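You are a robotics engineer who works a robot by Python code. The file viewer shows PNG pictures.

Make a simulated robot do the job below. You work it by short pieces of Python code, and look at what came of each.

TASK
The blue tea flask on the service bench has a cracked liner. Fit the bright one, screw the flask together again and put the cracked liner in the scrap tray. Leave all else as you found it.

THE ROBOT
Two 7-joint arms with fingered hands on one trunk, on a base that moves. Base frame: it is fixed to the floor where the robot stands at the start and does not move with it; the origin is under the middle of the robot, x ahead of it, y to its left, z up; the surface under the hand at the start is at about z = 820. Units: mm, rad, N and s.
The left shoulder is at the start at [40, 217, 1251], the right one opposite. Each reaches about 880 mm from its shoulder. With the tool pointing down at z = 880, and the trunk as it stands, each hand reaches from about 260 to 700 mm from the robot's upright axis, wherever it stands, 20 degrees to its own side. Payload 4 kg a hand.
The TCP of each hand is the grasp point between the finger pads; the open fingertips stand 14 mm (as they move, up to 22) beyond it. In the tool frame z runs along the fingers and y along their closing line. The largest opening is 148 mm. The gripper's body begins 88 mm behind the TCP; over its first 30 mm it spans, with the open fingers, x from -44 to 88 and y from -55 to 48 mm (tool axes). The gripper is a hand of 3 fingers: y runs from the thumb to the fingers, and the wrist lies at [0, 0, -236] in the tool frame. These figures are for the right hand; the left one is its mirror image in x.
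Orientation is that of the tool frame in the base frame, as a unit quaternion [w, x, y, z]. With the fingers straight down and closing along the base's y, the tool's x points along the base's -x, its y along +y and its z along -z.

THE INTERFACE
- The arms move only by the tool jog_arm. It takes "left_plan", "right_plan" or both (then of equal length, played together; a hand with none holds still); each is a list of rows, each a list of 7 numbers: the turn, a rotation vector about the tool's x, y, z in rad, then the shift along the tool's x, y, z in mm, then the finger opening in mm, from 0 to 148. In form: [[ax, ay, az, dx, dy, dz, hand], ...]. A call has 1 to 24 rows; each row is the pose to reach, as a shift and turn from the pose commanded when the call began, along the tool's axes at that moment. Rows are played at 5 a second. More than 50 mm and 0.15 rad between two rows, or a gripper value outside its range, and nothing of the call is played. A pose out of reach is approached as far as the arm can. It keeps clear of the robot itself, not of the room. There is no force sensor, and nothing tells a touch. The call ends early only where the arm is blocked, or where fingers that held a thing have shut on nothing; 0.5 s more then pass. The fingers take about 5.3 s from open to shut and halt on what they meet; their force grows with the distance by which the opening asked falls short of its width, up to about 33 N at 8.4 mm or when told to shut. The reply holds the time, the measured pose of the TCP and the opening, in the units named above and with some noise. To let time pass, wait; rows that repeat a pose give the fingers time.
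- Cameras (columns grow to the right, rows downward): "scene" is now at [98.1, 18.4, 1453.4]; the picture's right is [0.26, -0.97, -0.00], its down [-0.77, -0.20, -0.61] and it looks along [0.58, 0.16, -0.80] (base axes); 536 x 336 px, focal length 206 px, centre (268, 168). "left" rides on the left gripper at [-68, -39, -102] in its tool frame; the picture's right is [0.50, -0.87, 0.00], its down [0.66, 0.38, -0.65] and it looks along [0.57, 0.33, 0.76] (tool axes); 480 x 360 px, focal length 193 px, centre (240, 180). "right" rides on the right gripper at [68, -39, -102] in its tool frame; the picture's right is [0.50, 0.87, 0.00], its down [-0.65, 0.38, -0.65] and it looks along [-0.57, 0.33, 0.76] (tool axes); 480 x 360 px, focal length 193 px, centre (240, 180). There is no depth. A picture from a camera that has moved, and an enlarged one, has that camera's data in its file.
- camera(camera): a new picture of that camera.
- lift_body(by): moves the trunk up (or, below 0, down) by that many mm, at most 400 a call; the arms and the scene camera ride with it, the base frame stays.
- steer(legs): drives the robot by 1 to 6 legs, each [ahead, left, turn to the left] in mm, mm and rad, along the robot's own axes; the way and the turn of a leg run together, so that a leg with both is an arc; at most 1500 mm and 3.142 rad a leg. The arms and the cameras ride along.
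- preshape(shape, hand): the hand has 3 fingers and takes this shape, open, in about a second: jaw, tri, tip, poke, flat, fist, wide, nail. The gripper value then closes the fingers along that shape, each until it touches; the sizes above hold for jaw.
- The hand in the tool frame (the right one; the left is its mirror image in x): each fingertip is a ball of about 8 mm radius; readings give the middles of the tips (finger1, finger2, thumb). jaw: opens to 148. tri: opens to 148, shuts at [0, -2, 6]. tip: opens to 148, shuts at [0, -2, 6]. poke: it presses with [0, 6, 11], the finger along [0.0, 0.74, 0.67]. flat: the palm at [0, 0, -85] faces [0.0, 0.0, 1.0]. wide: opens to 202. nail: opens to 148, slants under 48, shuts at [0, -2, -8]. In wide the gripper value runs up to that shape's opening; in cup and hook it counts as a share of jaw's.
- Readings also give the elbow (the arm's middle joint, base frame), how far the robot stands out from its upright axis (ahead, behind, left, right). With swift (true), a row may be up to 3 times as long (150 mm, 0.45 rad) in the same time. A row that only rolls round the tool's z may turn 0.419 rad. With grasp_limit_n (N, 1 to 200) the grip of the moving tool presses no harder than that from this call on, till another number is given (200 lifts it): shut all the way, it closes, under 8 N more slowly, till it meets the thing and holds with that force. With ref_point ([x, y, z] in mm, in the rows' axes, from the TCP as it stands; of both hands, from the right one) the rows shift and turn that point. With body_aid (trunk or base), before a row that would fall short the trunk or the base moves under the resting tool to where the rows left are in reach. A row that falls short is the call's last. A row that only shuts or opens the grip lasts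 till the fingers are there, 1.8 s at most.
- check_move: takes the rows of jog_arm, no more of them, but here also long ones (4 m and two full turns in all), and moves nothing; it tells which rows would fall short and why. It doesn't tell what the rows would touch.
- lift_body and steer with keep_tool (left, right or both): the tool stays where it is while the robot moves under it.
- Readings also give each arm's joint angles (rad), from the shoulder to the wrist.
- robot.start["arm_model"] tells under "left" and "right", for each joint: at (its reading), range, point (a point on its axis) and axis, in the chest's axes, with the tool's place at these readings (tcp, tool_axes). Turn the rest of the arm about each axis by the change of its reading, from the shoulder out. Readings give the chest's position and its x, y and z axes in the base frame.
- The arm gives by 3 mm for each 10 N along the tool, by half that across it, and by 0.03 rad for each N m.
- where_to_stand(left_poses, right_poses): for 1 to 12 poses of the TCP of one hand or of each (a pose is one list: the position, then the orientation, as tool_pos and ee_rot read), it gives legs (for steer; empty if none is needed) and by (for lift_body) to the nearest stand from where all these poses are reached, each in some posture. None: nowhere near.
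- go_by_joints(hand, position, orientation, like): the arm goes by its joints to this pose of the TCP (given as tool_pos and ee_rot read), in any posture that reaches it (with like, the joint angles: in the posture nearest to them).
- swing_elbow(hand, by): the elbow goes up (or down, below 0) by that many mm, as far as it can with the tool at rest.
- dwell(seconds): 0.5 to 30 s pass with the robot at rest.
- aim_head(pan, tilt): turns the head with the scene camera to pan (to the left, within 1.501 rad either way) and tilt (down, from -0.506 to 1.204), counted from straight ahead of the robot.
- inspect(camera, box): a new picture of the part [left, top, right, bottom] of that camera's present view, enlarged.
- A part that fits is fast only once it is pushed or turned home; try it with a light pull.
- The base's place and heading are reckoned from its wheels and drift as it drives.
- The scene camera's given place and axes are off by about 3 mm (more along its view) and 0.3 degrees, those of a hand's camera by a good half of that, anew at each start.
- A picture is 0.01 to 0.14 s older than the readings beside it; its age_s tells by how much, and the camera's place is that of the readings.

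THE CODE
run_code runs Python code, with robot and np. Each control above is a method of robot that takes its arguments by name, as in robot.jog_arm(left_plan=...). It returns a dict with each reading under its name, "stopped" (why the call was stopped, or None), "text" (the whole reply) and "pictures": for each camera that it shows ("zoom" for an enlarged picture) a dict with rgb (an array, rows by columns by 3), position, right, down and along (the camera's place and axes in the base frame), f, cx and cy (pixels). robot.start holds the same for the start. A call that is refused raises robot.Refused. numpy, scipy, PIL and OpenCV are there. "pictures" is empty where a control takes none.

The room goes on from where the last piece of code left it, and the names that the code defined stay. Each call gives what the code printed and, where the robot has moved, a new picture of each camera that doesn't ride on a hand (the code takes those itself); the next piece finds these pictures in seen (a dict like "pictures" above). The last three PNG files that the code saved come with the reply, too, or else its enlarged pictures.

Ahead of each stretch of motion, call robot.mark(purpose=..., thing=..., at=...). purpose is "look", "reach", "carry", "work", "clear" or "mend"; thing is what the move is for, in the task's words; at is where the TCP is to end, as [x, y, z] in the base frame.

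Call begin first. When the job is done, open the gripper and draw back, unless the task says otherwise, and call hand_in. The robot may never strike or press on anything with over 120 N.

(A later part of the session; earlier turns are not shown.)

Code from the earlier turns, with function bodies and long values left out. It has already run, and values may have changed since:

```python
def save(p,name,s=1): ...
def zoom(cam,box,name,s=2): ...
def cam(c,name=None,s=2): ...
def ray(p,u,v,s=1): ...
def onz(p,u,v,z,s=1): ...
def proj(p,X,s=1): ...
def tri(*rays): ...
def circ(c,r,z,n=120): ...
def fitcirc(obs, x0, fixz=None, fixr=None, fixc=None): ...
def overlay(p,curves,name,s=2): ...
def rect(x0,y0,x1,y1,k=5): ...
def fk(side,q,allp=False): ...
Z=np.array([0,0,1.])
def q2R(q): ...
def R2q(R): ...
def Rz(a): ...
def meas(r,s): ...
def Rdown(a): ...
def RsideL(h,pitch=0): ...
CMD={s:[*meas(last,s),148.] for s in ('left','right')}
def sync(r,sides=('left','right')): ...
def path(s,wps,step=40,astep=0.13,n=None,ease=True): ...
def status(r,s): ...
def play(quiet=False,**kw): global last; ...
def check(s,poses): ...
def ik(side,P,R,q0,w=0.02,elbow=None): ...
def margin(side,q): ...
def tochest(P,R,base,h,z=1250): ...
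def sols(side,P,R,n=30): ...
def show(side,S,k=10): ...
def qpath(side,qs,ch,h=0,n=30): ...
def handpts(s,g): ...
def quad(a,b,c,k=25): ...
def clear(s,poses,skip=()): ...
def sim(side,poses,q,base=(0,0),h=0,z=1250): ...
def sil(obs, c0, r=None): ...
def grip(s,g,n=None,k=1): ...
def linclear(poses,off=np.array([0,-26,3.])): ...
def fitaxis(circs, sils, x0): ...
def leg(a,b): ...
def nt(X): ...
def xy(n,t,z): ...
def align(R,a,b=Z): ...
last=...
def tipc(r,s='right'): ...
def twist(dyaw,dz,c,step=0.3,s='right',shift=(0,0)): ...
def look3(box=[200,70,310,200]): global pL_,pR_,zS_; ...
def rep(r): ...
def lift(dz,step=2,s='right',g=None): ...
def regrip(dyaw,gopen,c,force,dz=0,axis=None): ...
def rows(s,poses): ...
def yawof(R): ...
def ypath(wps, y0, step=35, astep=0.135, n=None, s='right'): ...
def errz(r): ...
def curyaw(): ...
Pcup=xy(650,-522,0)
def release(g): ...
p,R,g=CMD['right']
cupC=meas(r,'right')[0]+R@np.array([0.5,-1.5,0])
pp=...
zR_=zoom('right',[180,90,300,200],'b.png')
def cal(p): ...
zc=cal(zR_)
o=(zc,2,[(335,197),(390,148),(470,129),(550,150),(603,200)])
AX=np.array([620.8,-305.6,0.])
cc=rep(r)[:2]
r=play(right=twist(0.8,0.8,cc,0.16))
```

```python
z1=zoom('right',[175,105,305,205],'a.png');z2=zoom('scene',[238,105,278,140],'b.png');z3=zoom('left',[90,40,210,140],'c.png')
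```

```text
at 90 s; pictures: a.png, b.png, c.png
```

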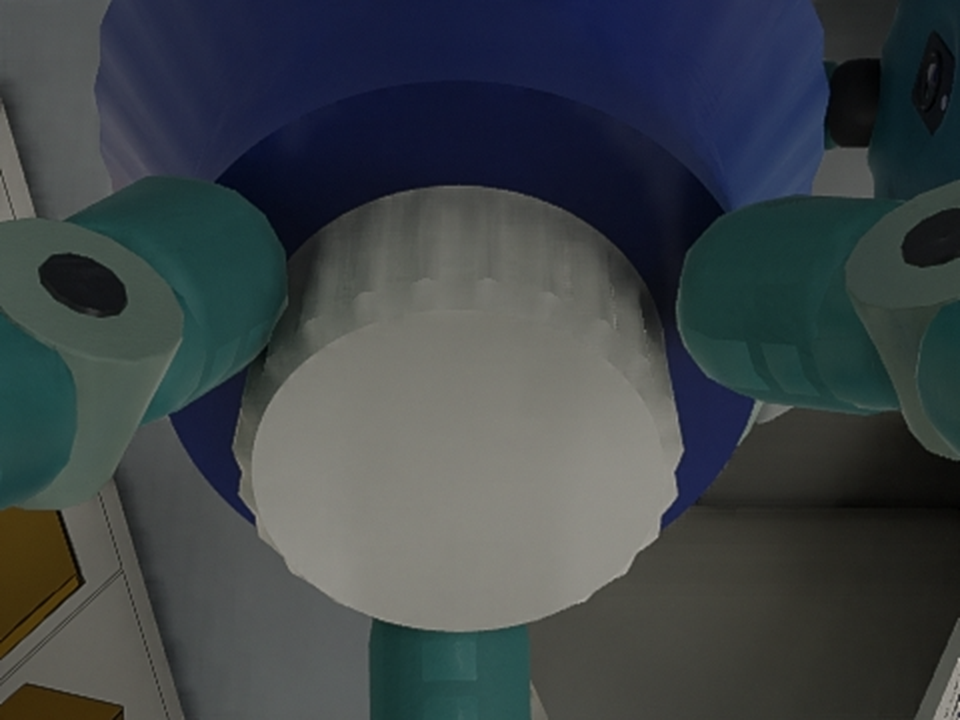

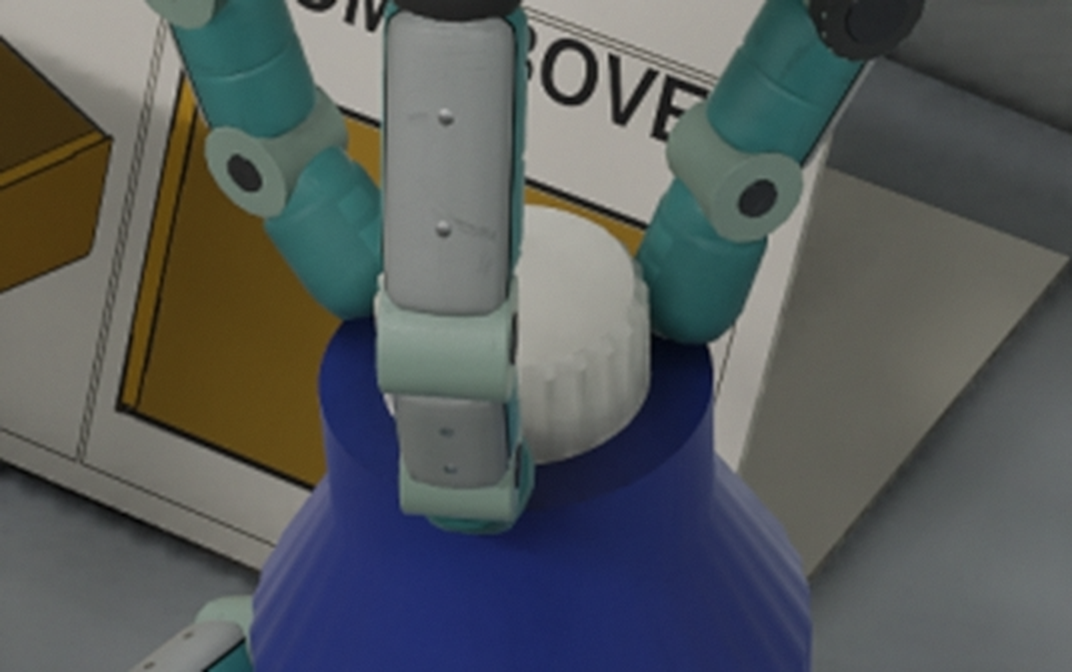

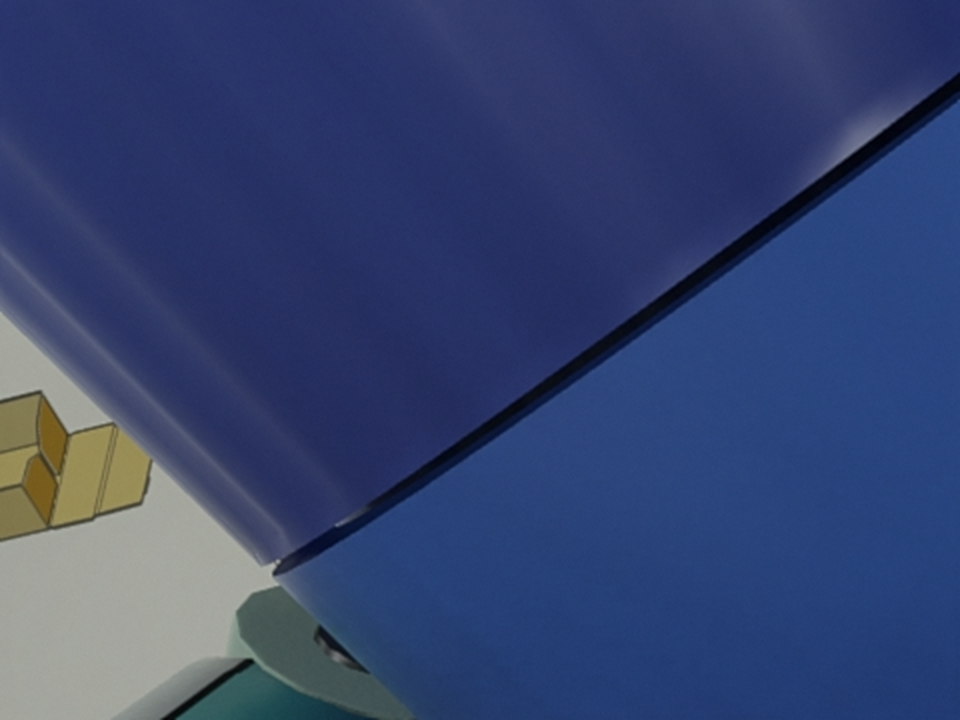

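```python
zc=cal(z1);pR,RR=meas(last,'right')
o=(zc,2,[(252,465),(280,385),(350,330),(455,309),(560,328),(630,385),(661,465),(630,555),(460,631),(290,560)])
x,e=fitcirc([o],[621,-306,1054,19],fixr=19.2);print(x,e,RR.T@(x[:3]-pR))
o=(zc,2,[(215,180),(280,125),(370,90),(460,80),(560,95),(660,145),(722,205),(752,405),(700,490),(170,420),(230,500)])
x2,e=fitcirc([o],[621,-306,1036,31],fixr=31);print(x2,e,RR.T@(x2[:3]-pR))
for t in last['right_fingertips']:
    W=pR+RR@np.array(t);print(W,np.hypot(*(W-x[:3])[:2]))
def ball(p,W,r=8):
    d=W-np.array(p['position']);d/=np.linalg.norm(d);u=np.cross(d,Z);u/=np.linalg.norm(u);v=np.cross(d,u);a=np.linspace(0,6.28,80)
    return W+r*(np.cos(a)[:,None]*u+np.sin(a)[:,None]*v)
overlay(zc,[ball(zc,pR+RR@np.array(t)) for t in last['right_fingertips']]+[circ(x,21.5,1047.7),circ(x,21.5,x[2]-3)],'a.png')
```

```text
[ 620.3 -302.1 1054.7   19.2] 0.11 [-1.8  1.7 -0.5]
[ 620.4 -303.1 1037.2   31. ] 0.15 [-1.   1.2 17. ]
[ 597.4 -321.2 1048.2] 29.820046413298883
[ 617.4 -273.8 1047.1] 28.484295951063658
[ 648.4 -313.2 1048. ] 30.15988349540615
at 90 s; pictures: a.png
```

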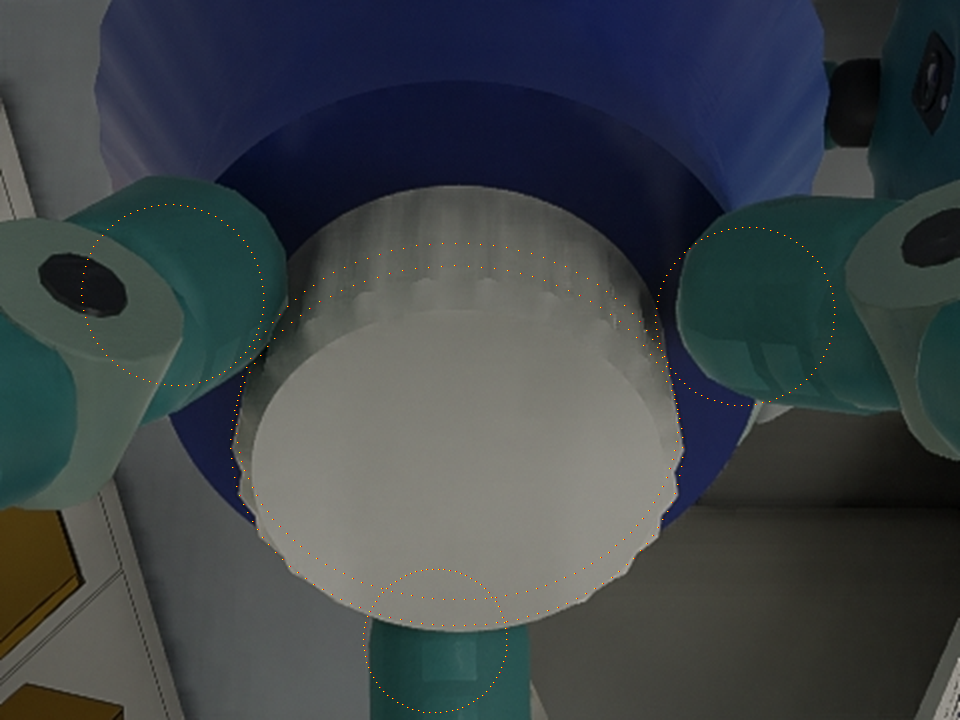

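```python
robot.mark(purpose='mend',thing='flask stopper',at=(AX+[0,0,1055]).tolist())
cc=np.array([-0.8,1.3])
r=play(right=twist(-0.92,-0.8,cc,0.16));rep(r);zoom('left',[90,40,210,140],'c.png')
release(54)
r=play(right=[(AX+[0,1,1055.5],CMD['right'][1],54)]);
r=grip('right',0,25);cc=rep(r)[:2]
z1=zoom('right',[175,105,305,205],'a.png');z2=zoom('scene',[238,105,278,140],'b.png')
```

```text
right t=91.8 pos [ 622.  -304.9 1053.5] err [ 1.7 -0.   2. ] rot err mrad [ 1.   6.2 31.9] open 43.0 q [1.812, 0.635, -1.822, 1.6, -1.922, 1.751, 2.838] stopped None
tips centre tool [2.7 1.2 5.9] dia 44.6 world [ 619.  -304.7 1047.6]
[[30.1, 14.3, 6.3], [-23.5, 16.4, 5.8], [0.2, -29.0, 5.6]]
left t=91.8 pos [ 618.4 -288.7  906. ] err [-1.  -1.5  1.5] rot err mrad [  0.1  -1.4 -19.8] open 98.9 q [1.044, 0.115, -1.897, 1.162, -1.632, -0.625, -1.56] stopped None
[[-43.6, 32.9, 6.0], [43.0, 32.4, 5.6], [-0.3, -69.4, 5.0]]
opened 56.6 [[30.6, 17.6, 6.3], [-31.0, 17.6, 6.6], [0.2, -36.0, 6.3]]
right t=93.7 pos [ 621.6 -305.9 1056.6] err [ 0.8 -1.3  1.1] rot err mrad [-2.3  1.6  5.6] open 55.3 q [1.817, 0.632, -1.822, 1.597, -1.923, 1.763, 2.861] stopped None
right t=95.4 pos [ 621.9 -306.1 1056.2] err [ 1.1 -1.5  0.7] rot err mrad [-2.3  1.6  5.6] open 38.5 q [1.817, 0.632, -1.824, 1.597, -1.922, 1.763, 2.859] stopped None
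[[22.3, 13.0, 5.4], [-21.0, 12.2, 4.5], [0.2, -26.7, 5.0]]
tips centre tool [ 0.9 -1.1  5. ] dia 35.2 world [ 621.4 -307.4 1051.2]
[[22.3, 13.0, 5.4], [-21.0, 12.2, 4.5], [0.2, -26.7, 5.0]]
left t=95.4 pos [ 619.6 -287.3  906.3] err [ 0.2 -0.1  1.8] rot err mrad [ 3.  -2.7 -2.8] open 98.5 q [1.03, 0.117, -1.876, 1.169, -1.606, -0.614, -1.611] stopped None
[[-43.6, 32.9, 6.0], [43.0, 32.4, 5.6], [-0.2, -69.8, 5.3]]
at 95 s; pictures: scene, c.png, a.png, b.png
```

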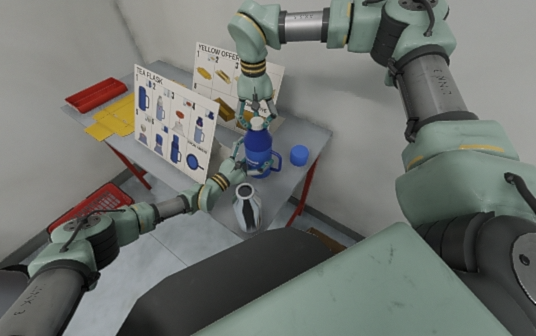

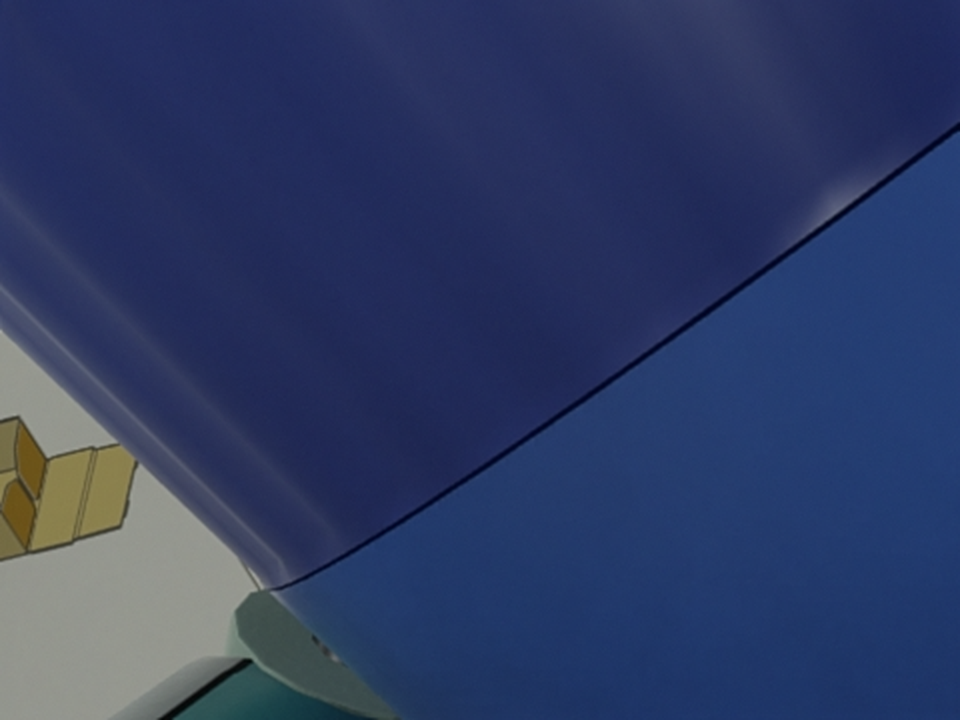

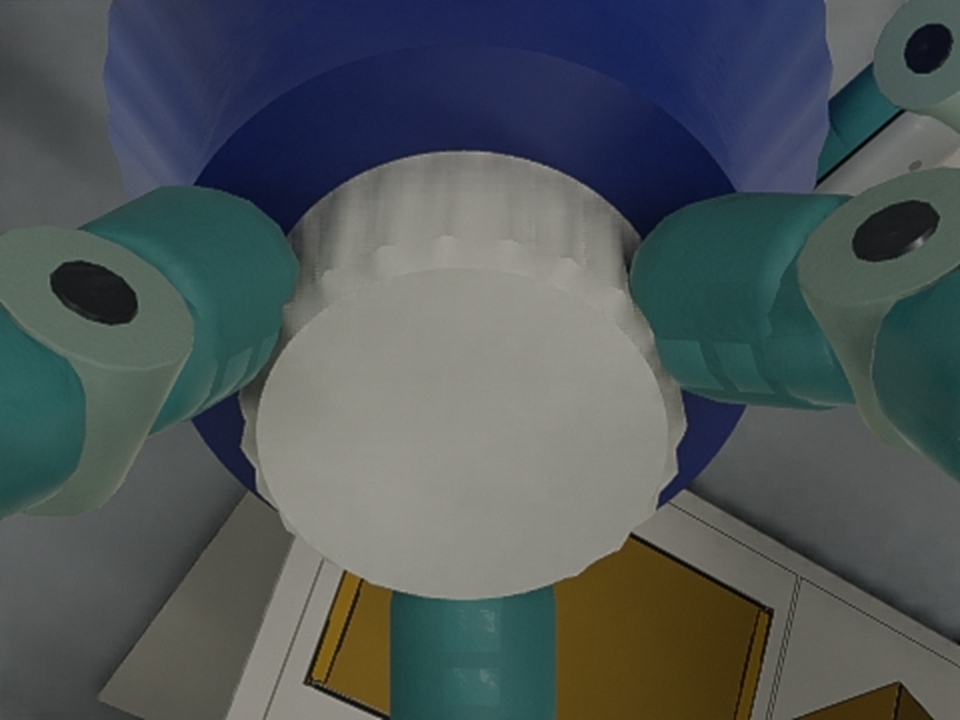

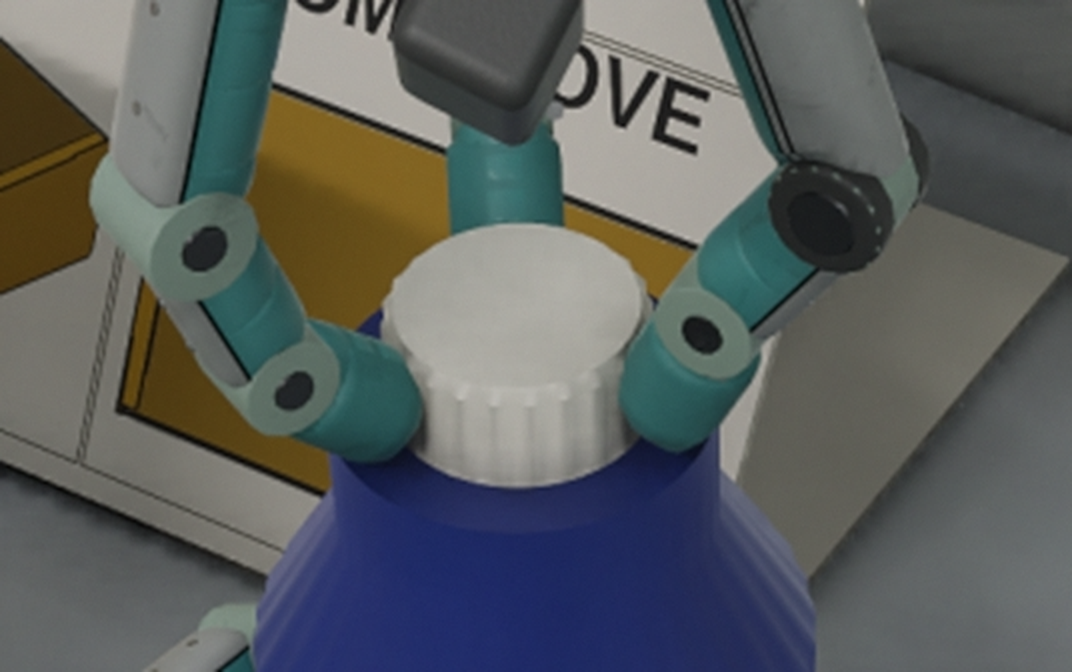

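```python
zst0=meas(r,'right')[0][2];g0=zoom('left',[90,40,210,140],'b.png')
robot.mark(purpose='work',thing='flask stopper',at=(AX+[0,0,1062]).tolist())
r=play(right=twist(0.8,1.0,cc,0.16));rep(r)
z1=zoom('right',[175,105,305,205],'a.png');g1=zoom('left',[90,40,210,140],'c.png')
```

```text
right t=97.1 pos [ 618.8 -304.8 1056.4] err [-0.9 -0.2 -0.1] rot err mrad [-5.1 -3.2  1.6] open 38.6 q [1.852, 0.62, -1.88, 1.597, -1.871, 1.716, 2.079] stopped None
tips centre tool [ 0.9 -0.9  5. ] dia 35.1 world [ 619.3 -306.  1051.4]
[[22.3, 13.0, 5.4], [-20.7, 12.8, 4.6], [-0.3, -26.4, 5.1]]
left t=97.1 pos [ 619.6 -287.1  906.4] err [0.2 0.1 1.9] rot err mrad [ 3.  -4.1 -2.9] open 98.5 q [1.03, 0.119, -1.874, 1.171, -1.602, -0.613, -1.613] stopped None
[[-43.6, 32.9, 6.0], [43.0, 32.4, 5.6], [-0.2, -69.8, 5.3]]
at 97 s; pictures: scene, b.png, a.png, c.png
```

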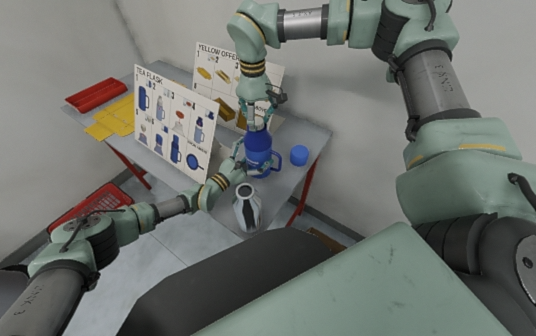

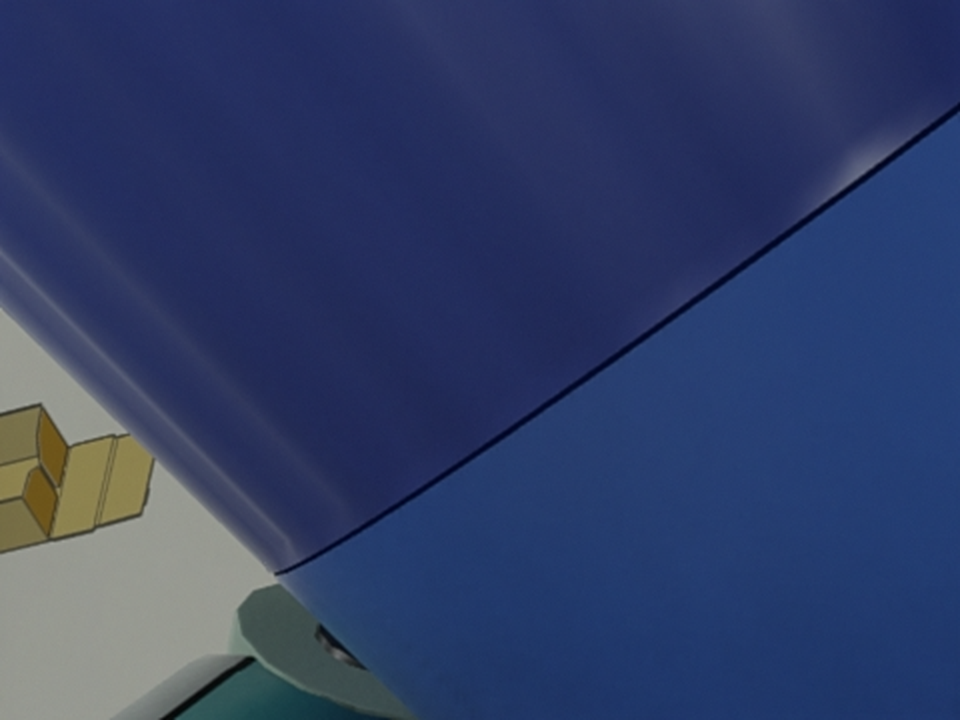

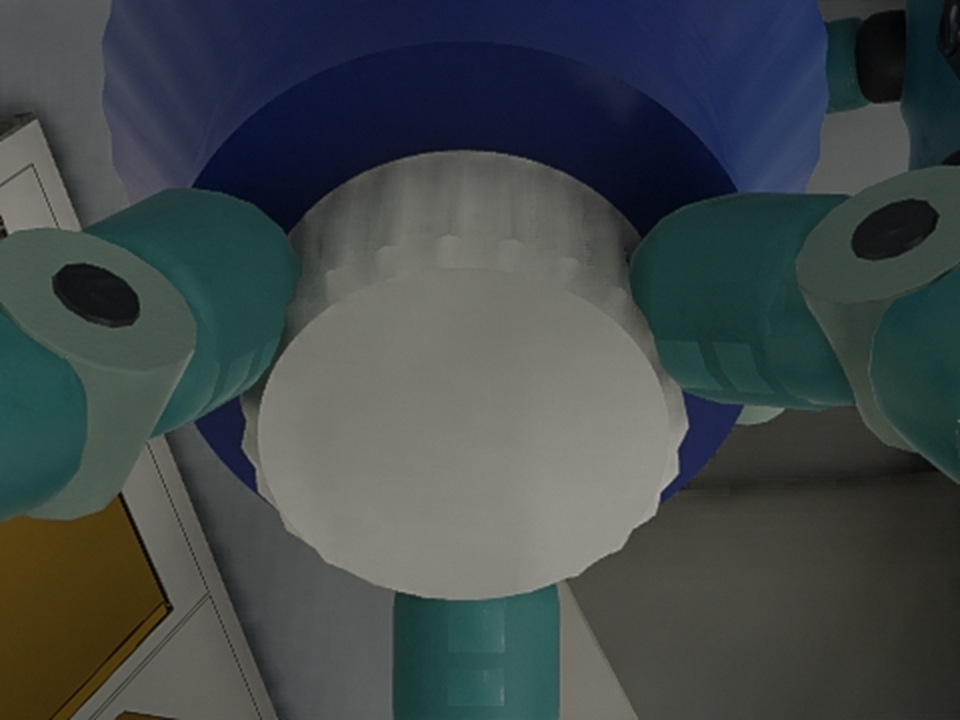

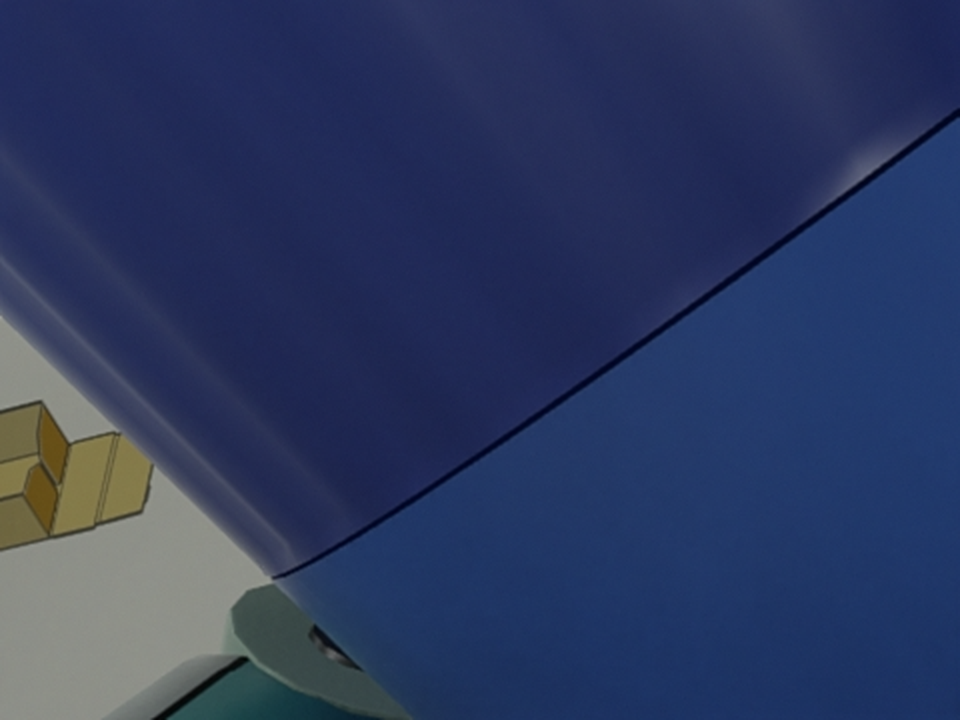

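```python
r=play(right=twist(4.8,6,cc,0.32));rep(r)
z1=zoom('right',[175,105,305,205],'a.png');g1=zoom('left',[90,40,210,140],'c.png');z2=zoom('scene',[238,105,278,140],'b.png')
```

```text
right t=100.7 pos [ 622.6 -304.8 1061.6] err [ 1.1  0.4 -0.9] rot err mrad [-0.9  6.3 -0.8] open 39.0 q [1.99, 0.581, -2.1, 1.599, -1.663, 1.529, -2.695] stopped None
tips centre tool [ 1.1 -1.   5.3] dia 34.8 world [ 621.1 -305.4 1056.3]
[[22.3, 13.0, 5.4], [-20.0, 13.0, 5.5], [-0.3, -26.4, 5.1]]
left t=100.7 pos [ 618.6 -287.   906.3] err [-0.8  0.2  1.8] rot err mrad [ 0.1 -2.8 -2.8] open 98.4 q [1.03, 0.119, -1.873, 1.175, -1.6, -0.609, -1.616] stopped None
[[-43.5, 33.2, 5.6], [42.2, 34.1, 5.5], [0.0, -69.4, 5.2]]
at 101 s; pictures: scene, a.png, c.png, b.png
```

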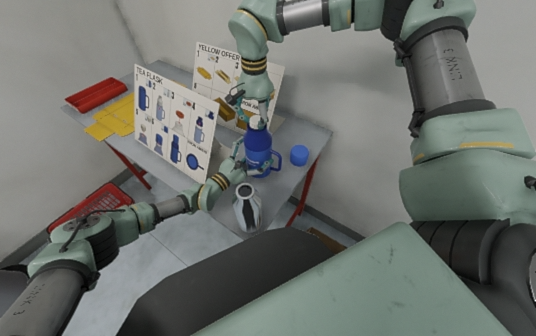

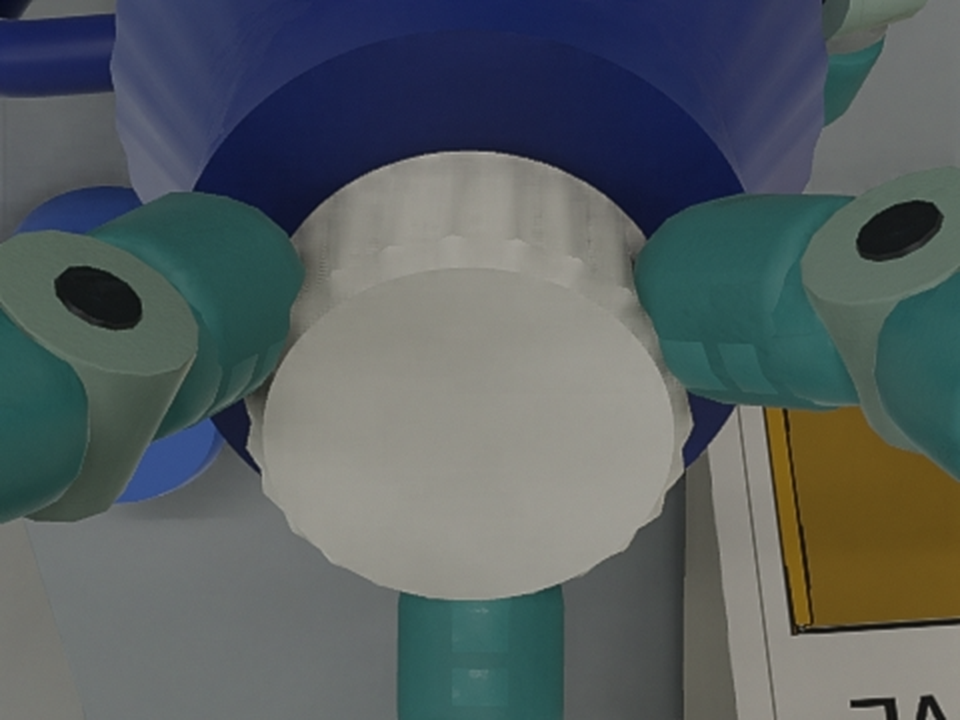

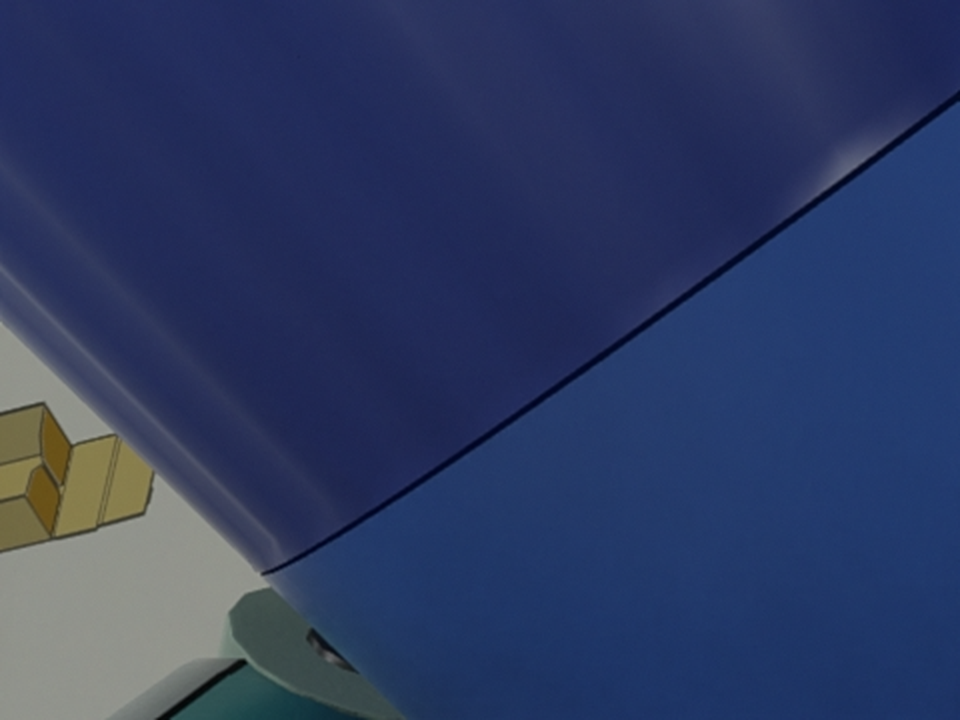

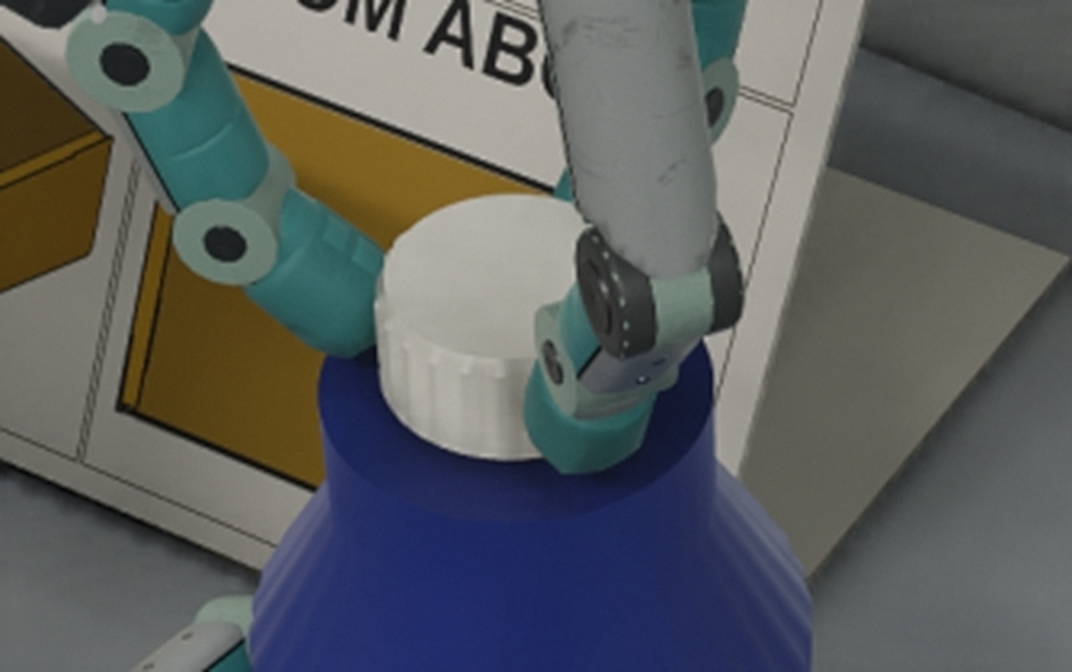

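```python
zb_=meas(last,'right')[0][2]
r=play(right=lift(3,1.5));status(r,'left')
z1b=zoom('right',[175,105,305,205],'a.png')
if meas(r,'right')[0][2]-zb_<2.0:
    r=play(right=lift(-6,3))
    r=regrip(-5.5,56,cc,25,dz=-1,axis=AX);cc=rep(r)[:2];zst1=meas(r,'right')[0][2]
    r=play(right=twist(2.4,4,cc,0.3));rep(r)
    z1=zoom('right',[175,105,305,205],'c.png')
z2=zoom('scene',[238,105,278,140],'b.png')
```

```text
right t=101.5 pos [ 621.  -305.6 1062.7] err [-0.5 -0.4 -2.8] rot err mrad [-0.9  6.3 -0.8] open 39.0 q [1.995, 0.579, -2.098, 1.595, -1.662, 1.534, -2.697] stopped None
left t=101.5 pos [ 619.7 -288.5  907.3] err [ 0.3 -1.3  2.8] rot err mrad [-2.5 -7.2 -2.9] open 98.4 q [1.031, 0.119, -1.871, 1.176, -1.599, -0.611, -1.614] stopped None
right t=102.4 pos [ 622.3 -304.6 1058.9] err [ 0.8  0.6 -0.6] rot err mrad [0.7 3.9 1.5] open 39.1 q [1.988, 0.581, -2.1, 1.597, -1.665, 1.527, -2.695] stopped None
opened 55.1
right t=109.2 pos [ 623.  -305.5 1058.9] err [2.2 0.1 0.4] rot err mrad [-0.9  3.9  3.2] open 35.6 q [1.831, 0.634, -1.833, 1.597, -1.908, 1.758, 2.756] stopped None
[[22.7, 13.6, 5.4], [-20.5, 13.5, 5.0], [0.1, -23.1, 6.1]]
tips centre tool [1.1 1.6 5.5] dia 33.4 world [ 621.3 -304.5 1053.4]
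[[22.7, 13.6, 5.4], [-20.5, 13.5, 5.0], [0.1, -23.1, 6.1]]
left t=109.2 pos [ 618.4 -288.4  905.9] err [-1.  -1.2  1.4] rot err mrad [-1.3 -2.9 -4.2] open 98.5 q [1.031, 0.119, -1.874, 1.173, -1.602, -0.609, -1.613] stopped None
[[-43.5, 33.2, 5.6], [42.9, 33.8, 5.6], [0.0, -69.4, 5.2]]
right t=111.5 pos [ 619.4 -303.  1061.2] err [ 0.9 -0.2 -1.3] rot err mrad [-4.3 -1.4 -1.6] open 35.6 q [1.92, 0.597, -1.976, 1.588, -1.778, 1.644, 0.391] stopped None
tips centre tool [1.1 1.6 5.5] dia 33.4 world [ 620.  -304.9 1055.7]
[[22.7, 13.6, 5.4], [-20.5, 13.5, 5.0], [0.1, -23.1, 6.1]]
left t=111.5 pos [ 619.7 -286.   907.6] err [0.3 1.2 3.1] rot err mrad [-4.  -4.5  1.3] open 98.9 q [1.031, 0.12, -1.873, 1.176, -1.6, -0.611, -1.613] stopped None
[[-43.5, 33.2, 5.6], [42.5, 33.9, 6.3], [0.0, -69.4, 5.2]]
at 111 s; pictures: scene, a.png, c.png, b.png
```

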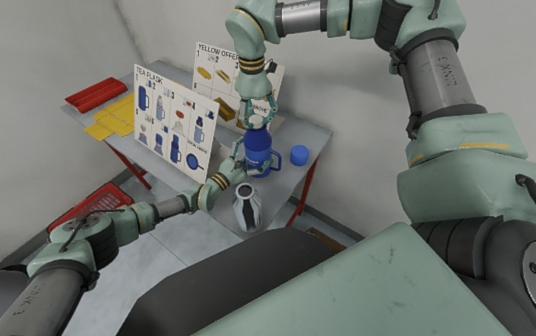

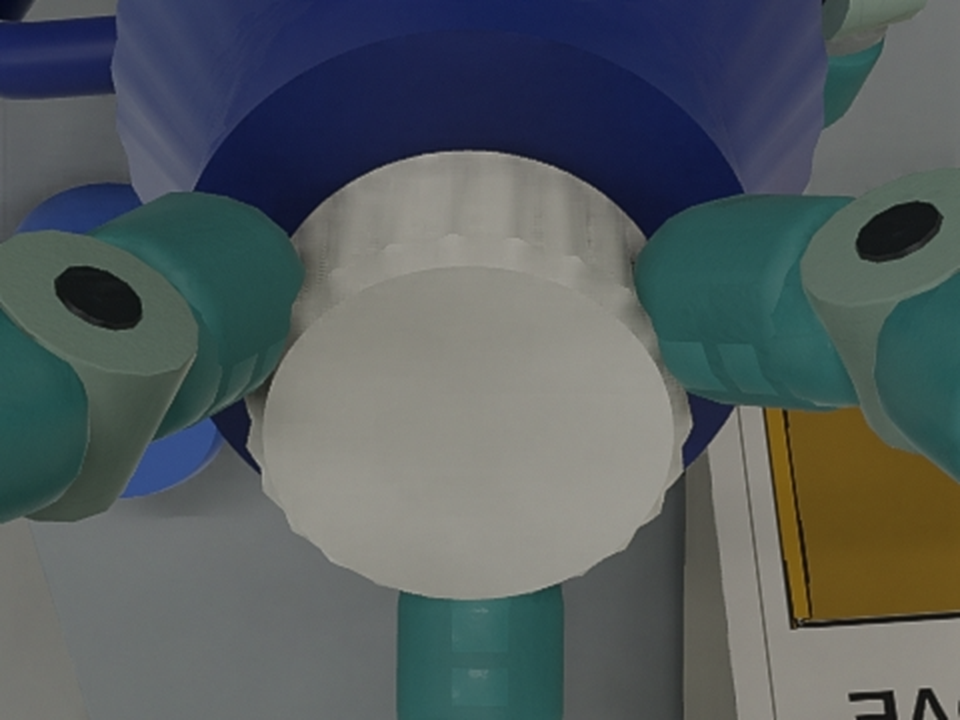

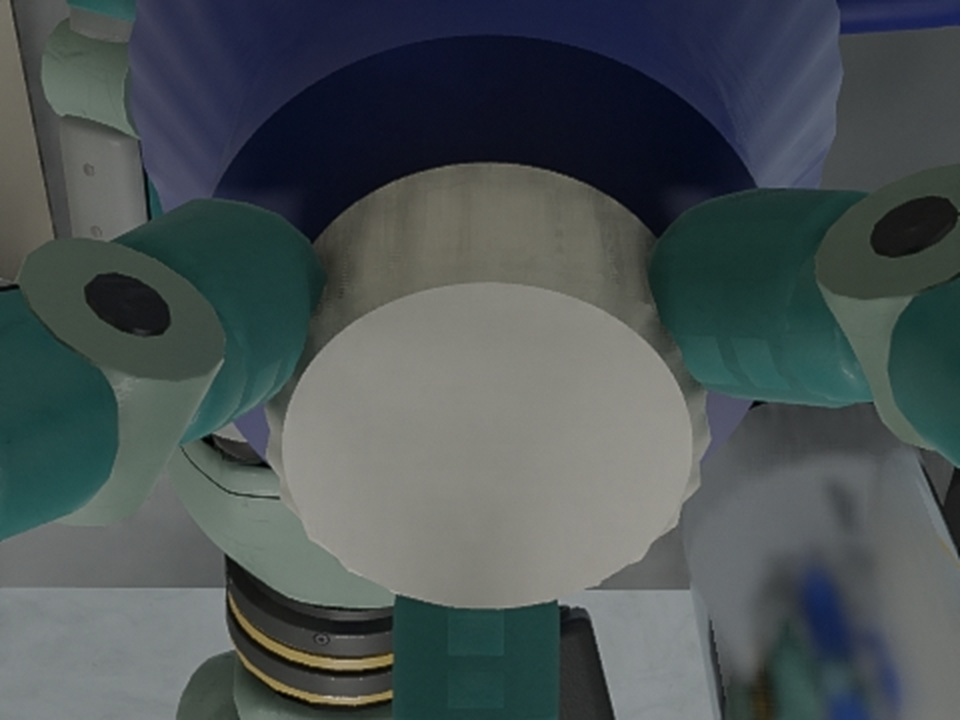

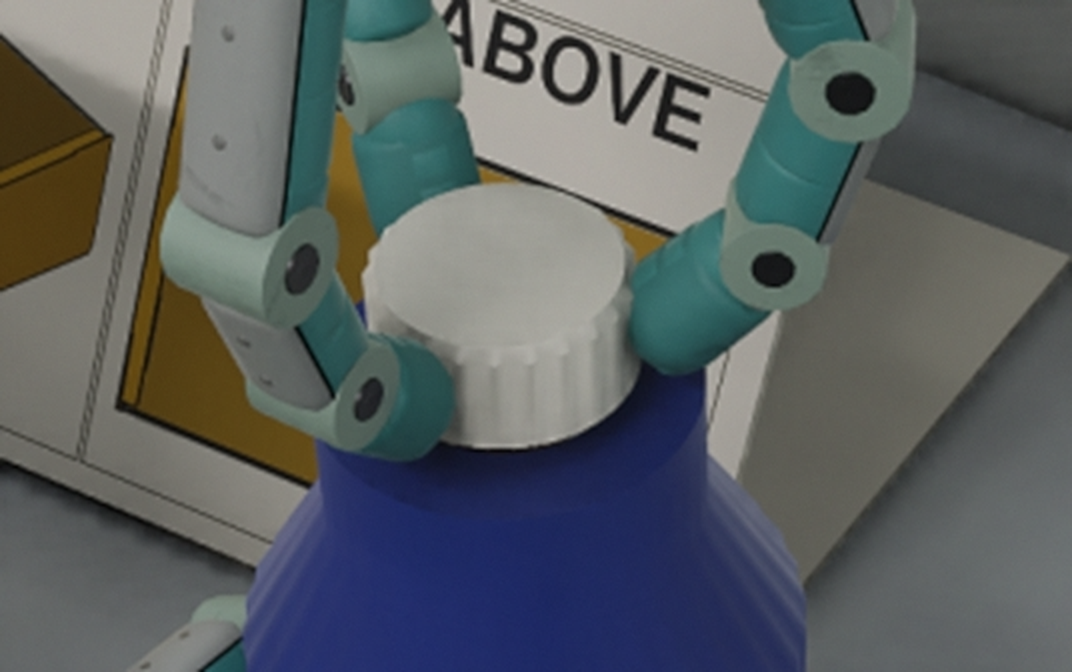

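```python
r=play(right=twist(1.6,1,cc,0.32,shift=(0.7,-1)));rep(r)
if errz(r)<-0.6:
    r=play(right=twist(1.5,1,cc,0.3));rep(r)
z1=zoom('right',[175,105,305,205],'c.png');z2=zoom('scene',[238,105,278,140],'b.png')
```

```text
right t=113.3 pos [ 619.5 -304.  1065.5] err [1.5 2.3 2. ] rot err mrad [ 1.2 -1.6  1.4] open 35.9 q [1.976, 0.585, -2.056, 1.604, -1.705, 1.573, -1.19] stopped None
tips centre tool [1.7 1.9 5.3] dia 34.0 world [ 621.8 -302.9 1060.2]
[[23.8, 13.5, 4.8], [-20.5, 13.5, 5.0], [0.1, -23.1, 6.1]]
left t=113.3 pos [ 620.2 -288.3  904.4] err [ 0.8 -1.1 -0.1] rot err mrad [ 1.6 -2.8 -1.4] open 98.9 q [1.03, 0.117, -1.876, 1.171, -1.602, -0.609, -1.614] stopped None
[[-43.5, 33.2, 5.6], [42.5, 33.9, 6.3], [0.0, -69.4, 5.2]]
at 113 s; pictures: scene, c.png, b.png
```

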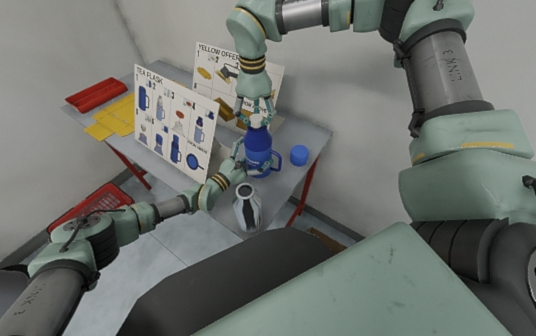

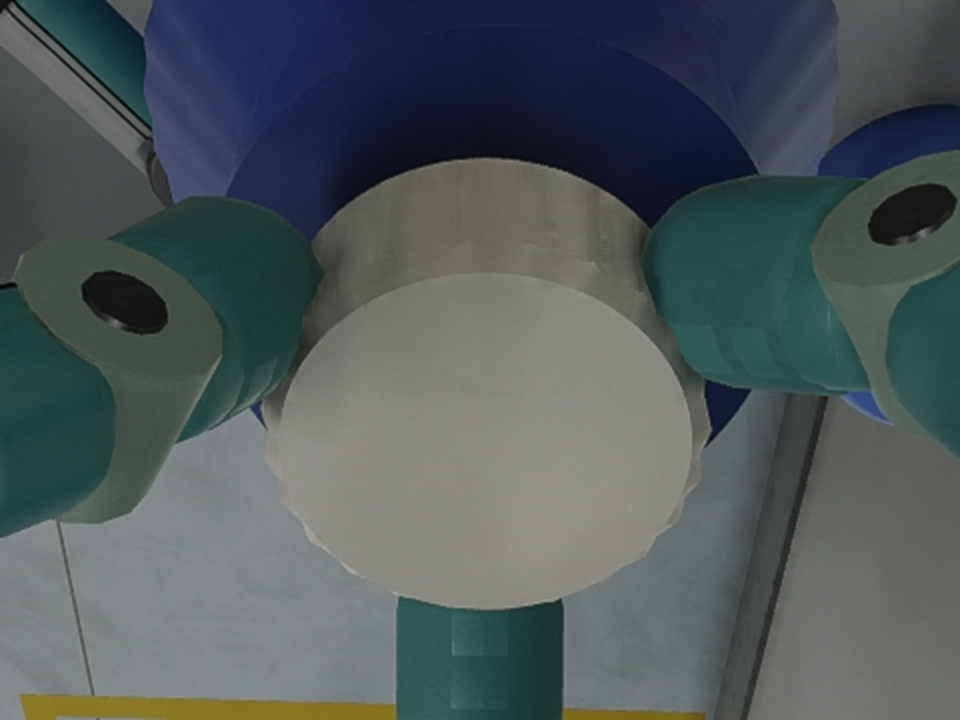

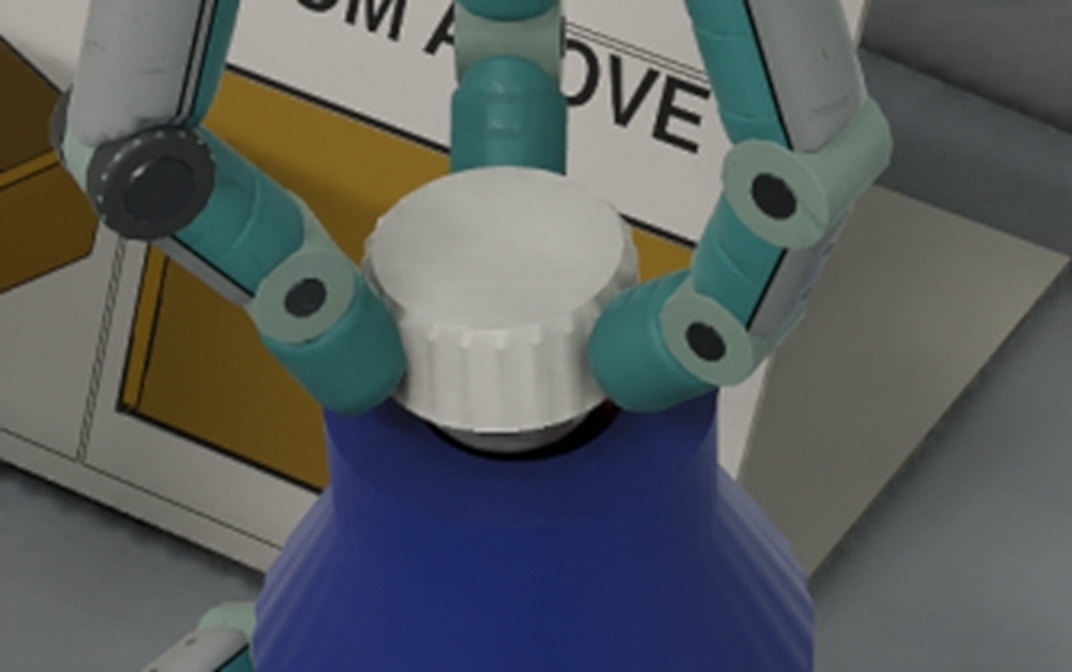

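```python
cc=np.array([1.5,1.7]);Pst=np.array([cupC[0],cupC[1],0])-Rdown(1.5)@np.array([*cc,0])
robot.mark(purpose='carry',thing='flask stopper',at=(Pst+[0,0,905]).tolist())
r=play(right=lift(8,4))
if errz(r)>-1.2:
    y=curyaw();p=CMD['right'][0];print(y)
    pp=ypath([(p+[0,0,18],y-0.25),(xy(565,-455,1092),y-0.8),(Pst+[0,0,1030],y-1.8),(Pst+[0,0,917],1.5)],y,step=30)
    r=play(right=pp);rep(r)
look3([220,90,340,200]);zsA=zoom('scene',[238,105,278,140],'b.png');zsB=zoom('scene',[275,125,325,170],'c.png')
```

```text
right t=114.4 pos [ 618.7 -305.9 1071.9] err [0.7 0.4 0.4] rot err mrad [0.  0.  1.4] open 35.9 q [1.988, 0.585, -2.054, 1.599, -1.698, 1.588, -1.203] stopped None
4.43
right t=119.4 pos [ 765.7 -379.8  917. ] err [ 0.6 -1.4  0. ] rot err mrad [0.1 2.8 1.5] open 36.0 q [1.653, 0.92, -2.012, 1.56, -1.918, 1.41, 1.524] stopped None
tips centre tool [1.7 0.3 5.3] dia 34.5 world [ 765.3 -381.5  911.7]
[[23.3, 13.4, 5.3], [-21.2, 10.9, 4.9], [-0.4, -24.9, 5.6]]
left t=119.4 pos [ 620.2 -288.   904.5] err [ 0.8 -0.8  0. ] rot err mrad [ 0.   0.  -2.8] open 98.8 q [1.031, 0.119, -1.874, 1.173, -1.602, -0.609, -1.614] stopped None
[[-43.1, 33.4, 6.3], [42.5, 33.9, 6.3], [0.0, -69.4, 5.2]]
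at 119 s; pictures: scene, a.png, b.png, c.png
```

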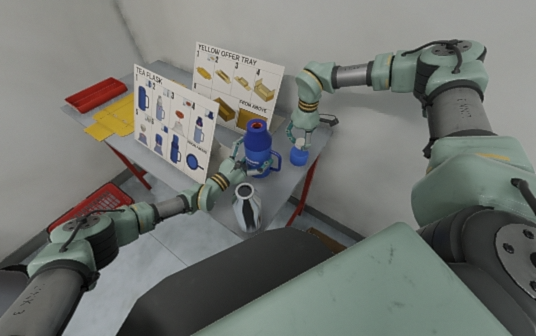

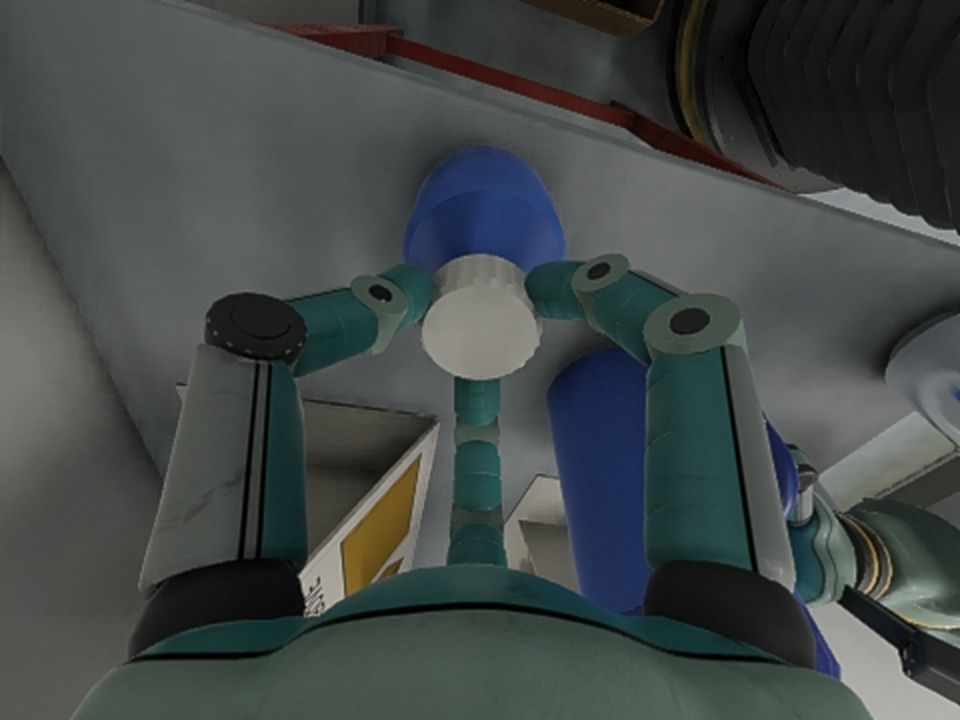

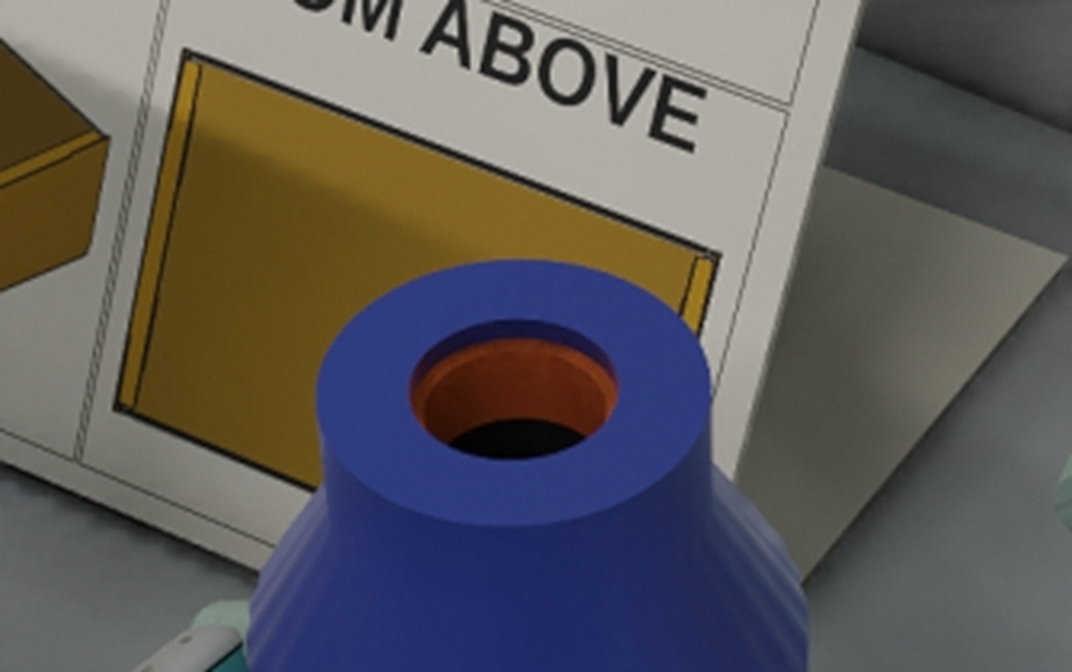

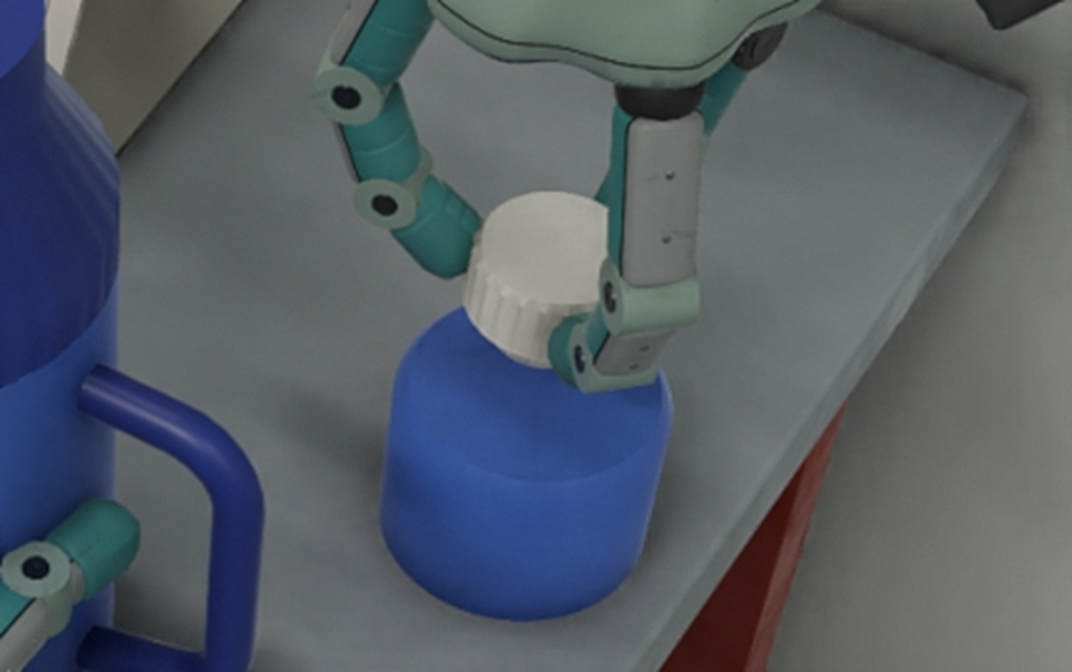

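```python
R=CMD['right'][1];Pst=Pst+[-1.5,0.5,0]
r=play(right=[(Pst+[0,0,z],R,0) for z in (911,907,904)]);tipc(r)
if errz(r)<1.0: r=play(right=lift(-2));tipc(r)
zst_tab=meas(r,'right')[0][2]
zsB=zoom('scene',[275,125,325,170],'c.png');zlB=zoom('left',[325,10,415,120],'b.png');z1=zoom('right',[175,105,305,205],'a.png')
```

```text
right t=120.5 pos [ 763.3 -376.5  903.9] err [-0.3  1.4 -0.1] rot err mrad [0.1 2.8 2.9] open 36.0 q [1.62, 0.909, -2.007, 1.545, -1.922, 1.384, 1.534] stopped None
tips centre tool [1.7 0.3 5.3] dia 34.5 world [ 762.9 -378.2  898.6]
right t=121.3 pos [ 764.2 -377.5  901.6] err [ 0.6  0.4 -0.4] rot err mrad [0.1 2.8 2.9] open 36.0 q [1.616, 0.909, -2.007, 1.545, -1.923, 1.379, 1.536] stopped None
tips centre tool [1.7 0.3 5.3] dia 34.5 world [ 763.8 -379.2  896.3]
at 121 s; pictures: scene, c.png, b.png, a.png
```

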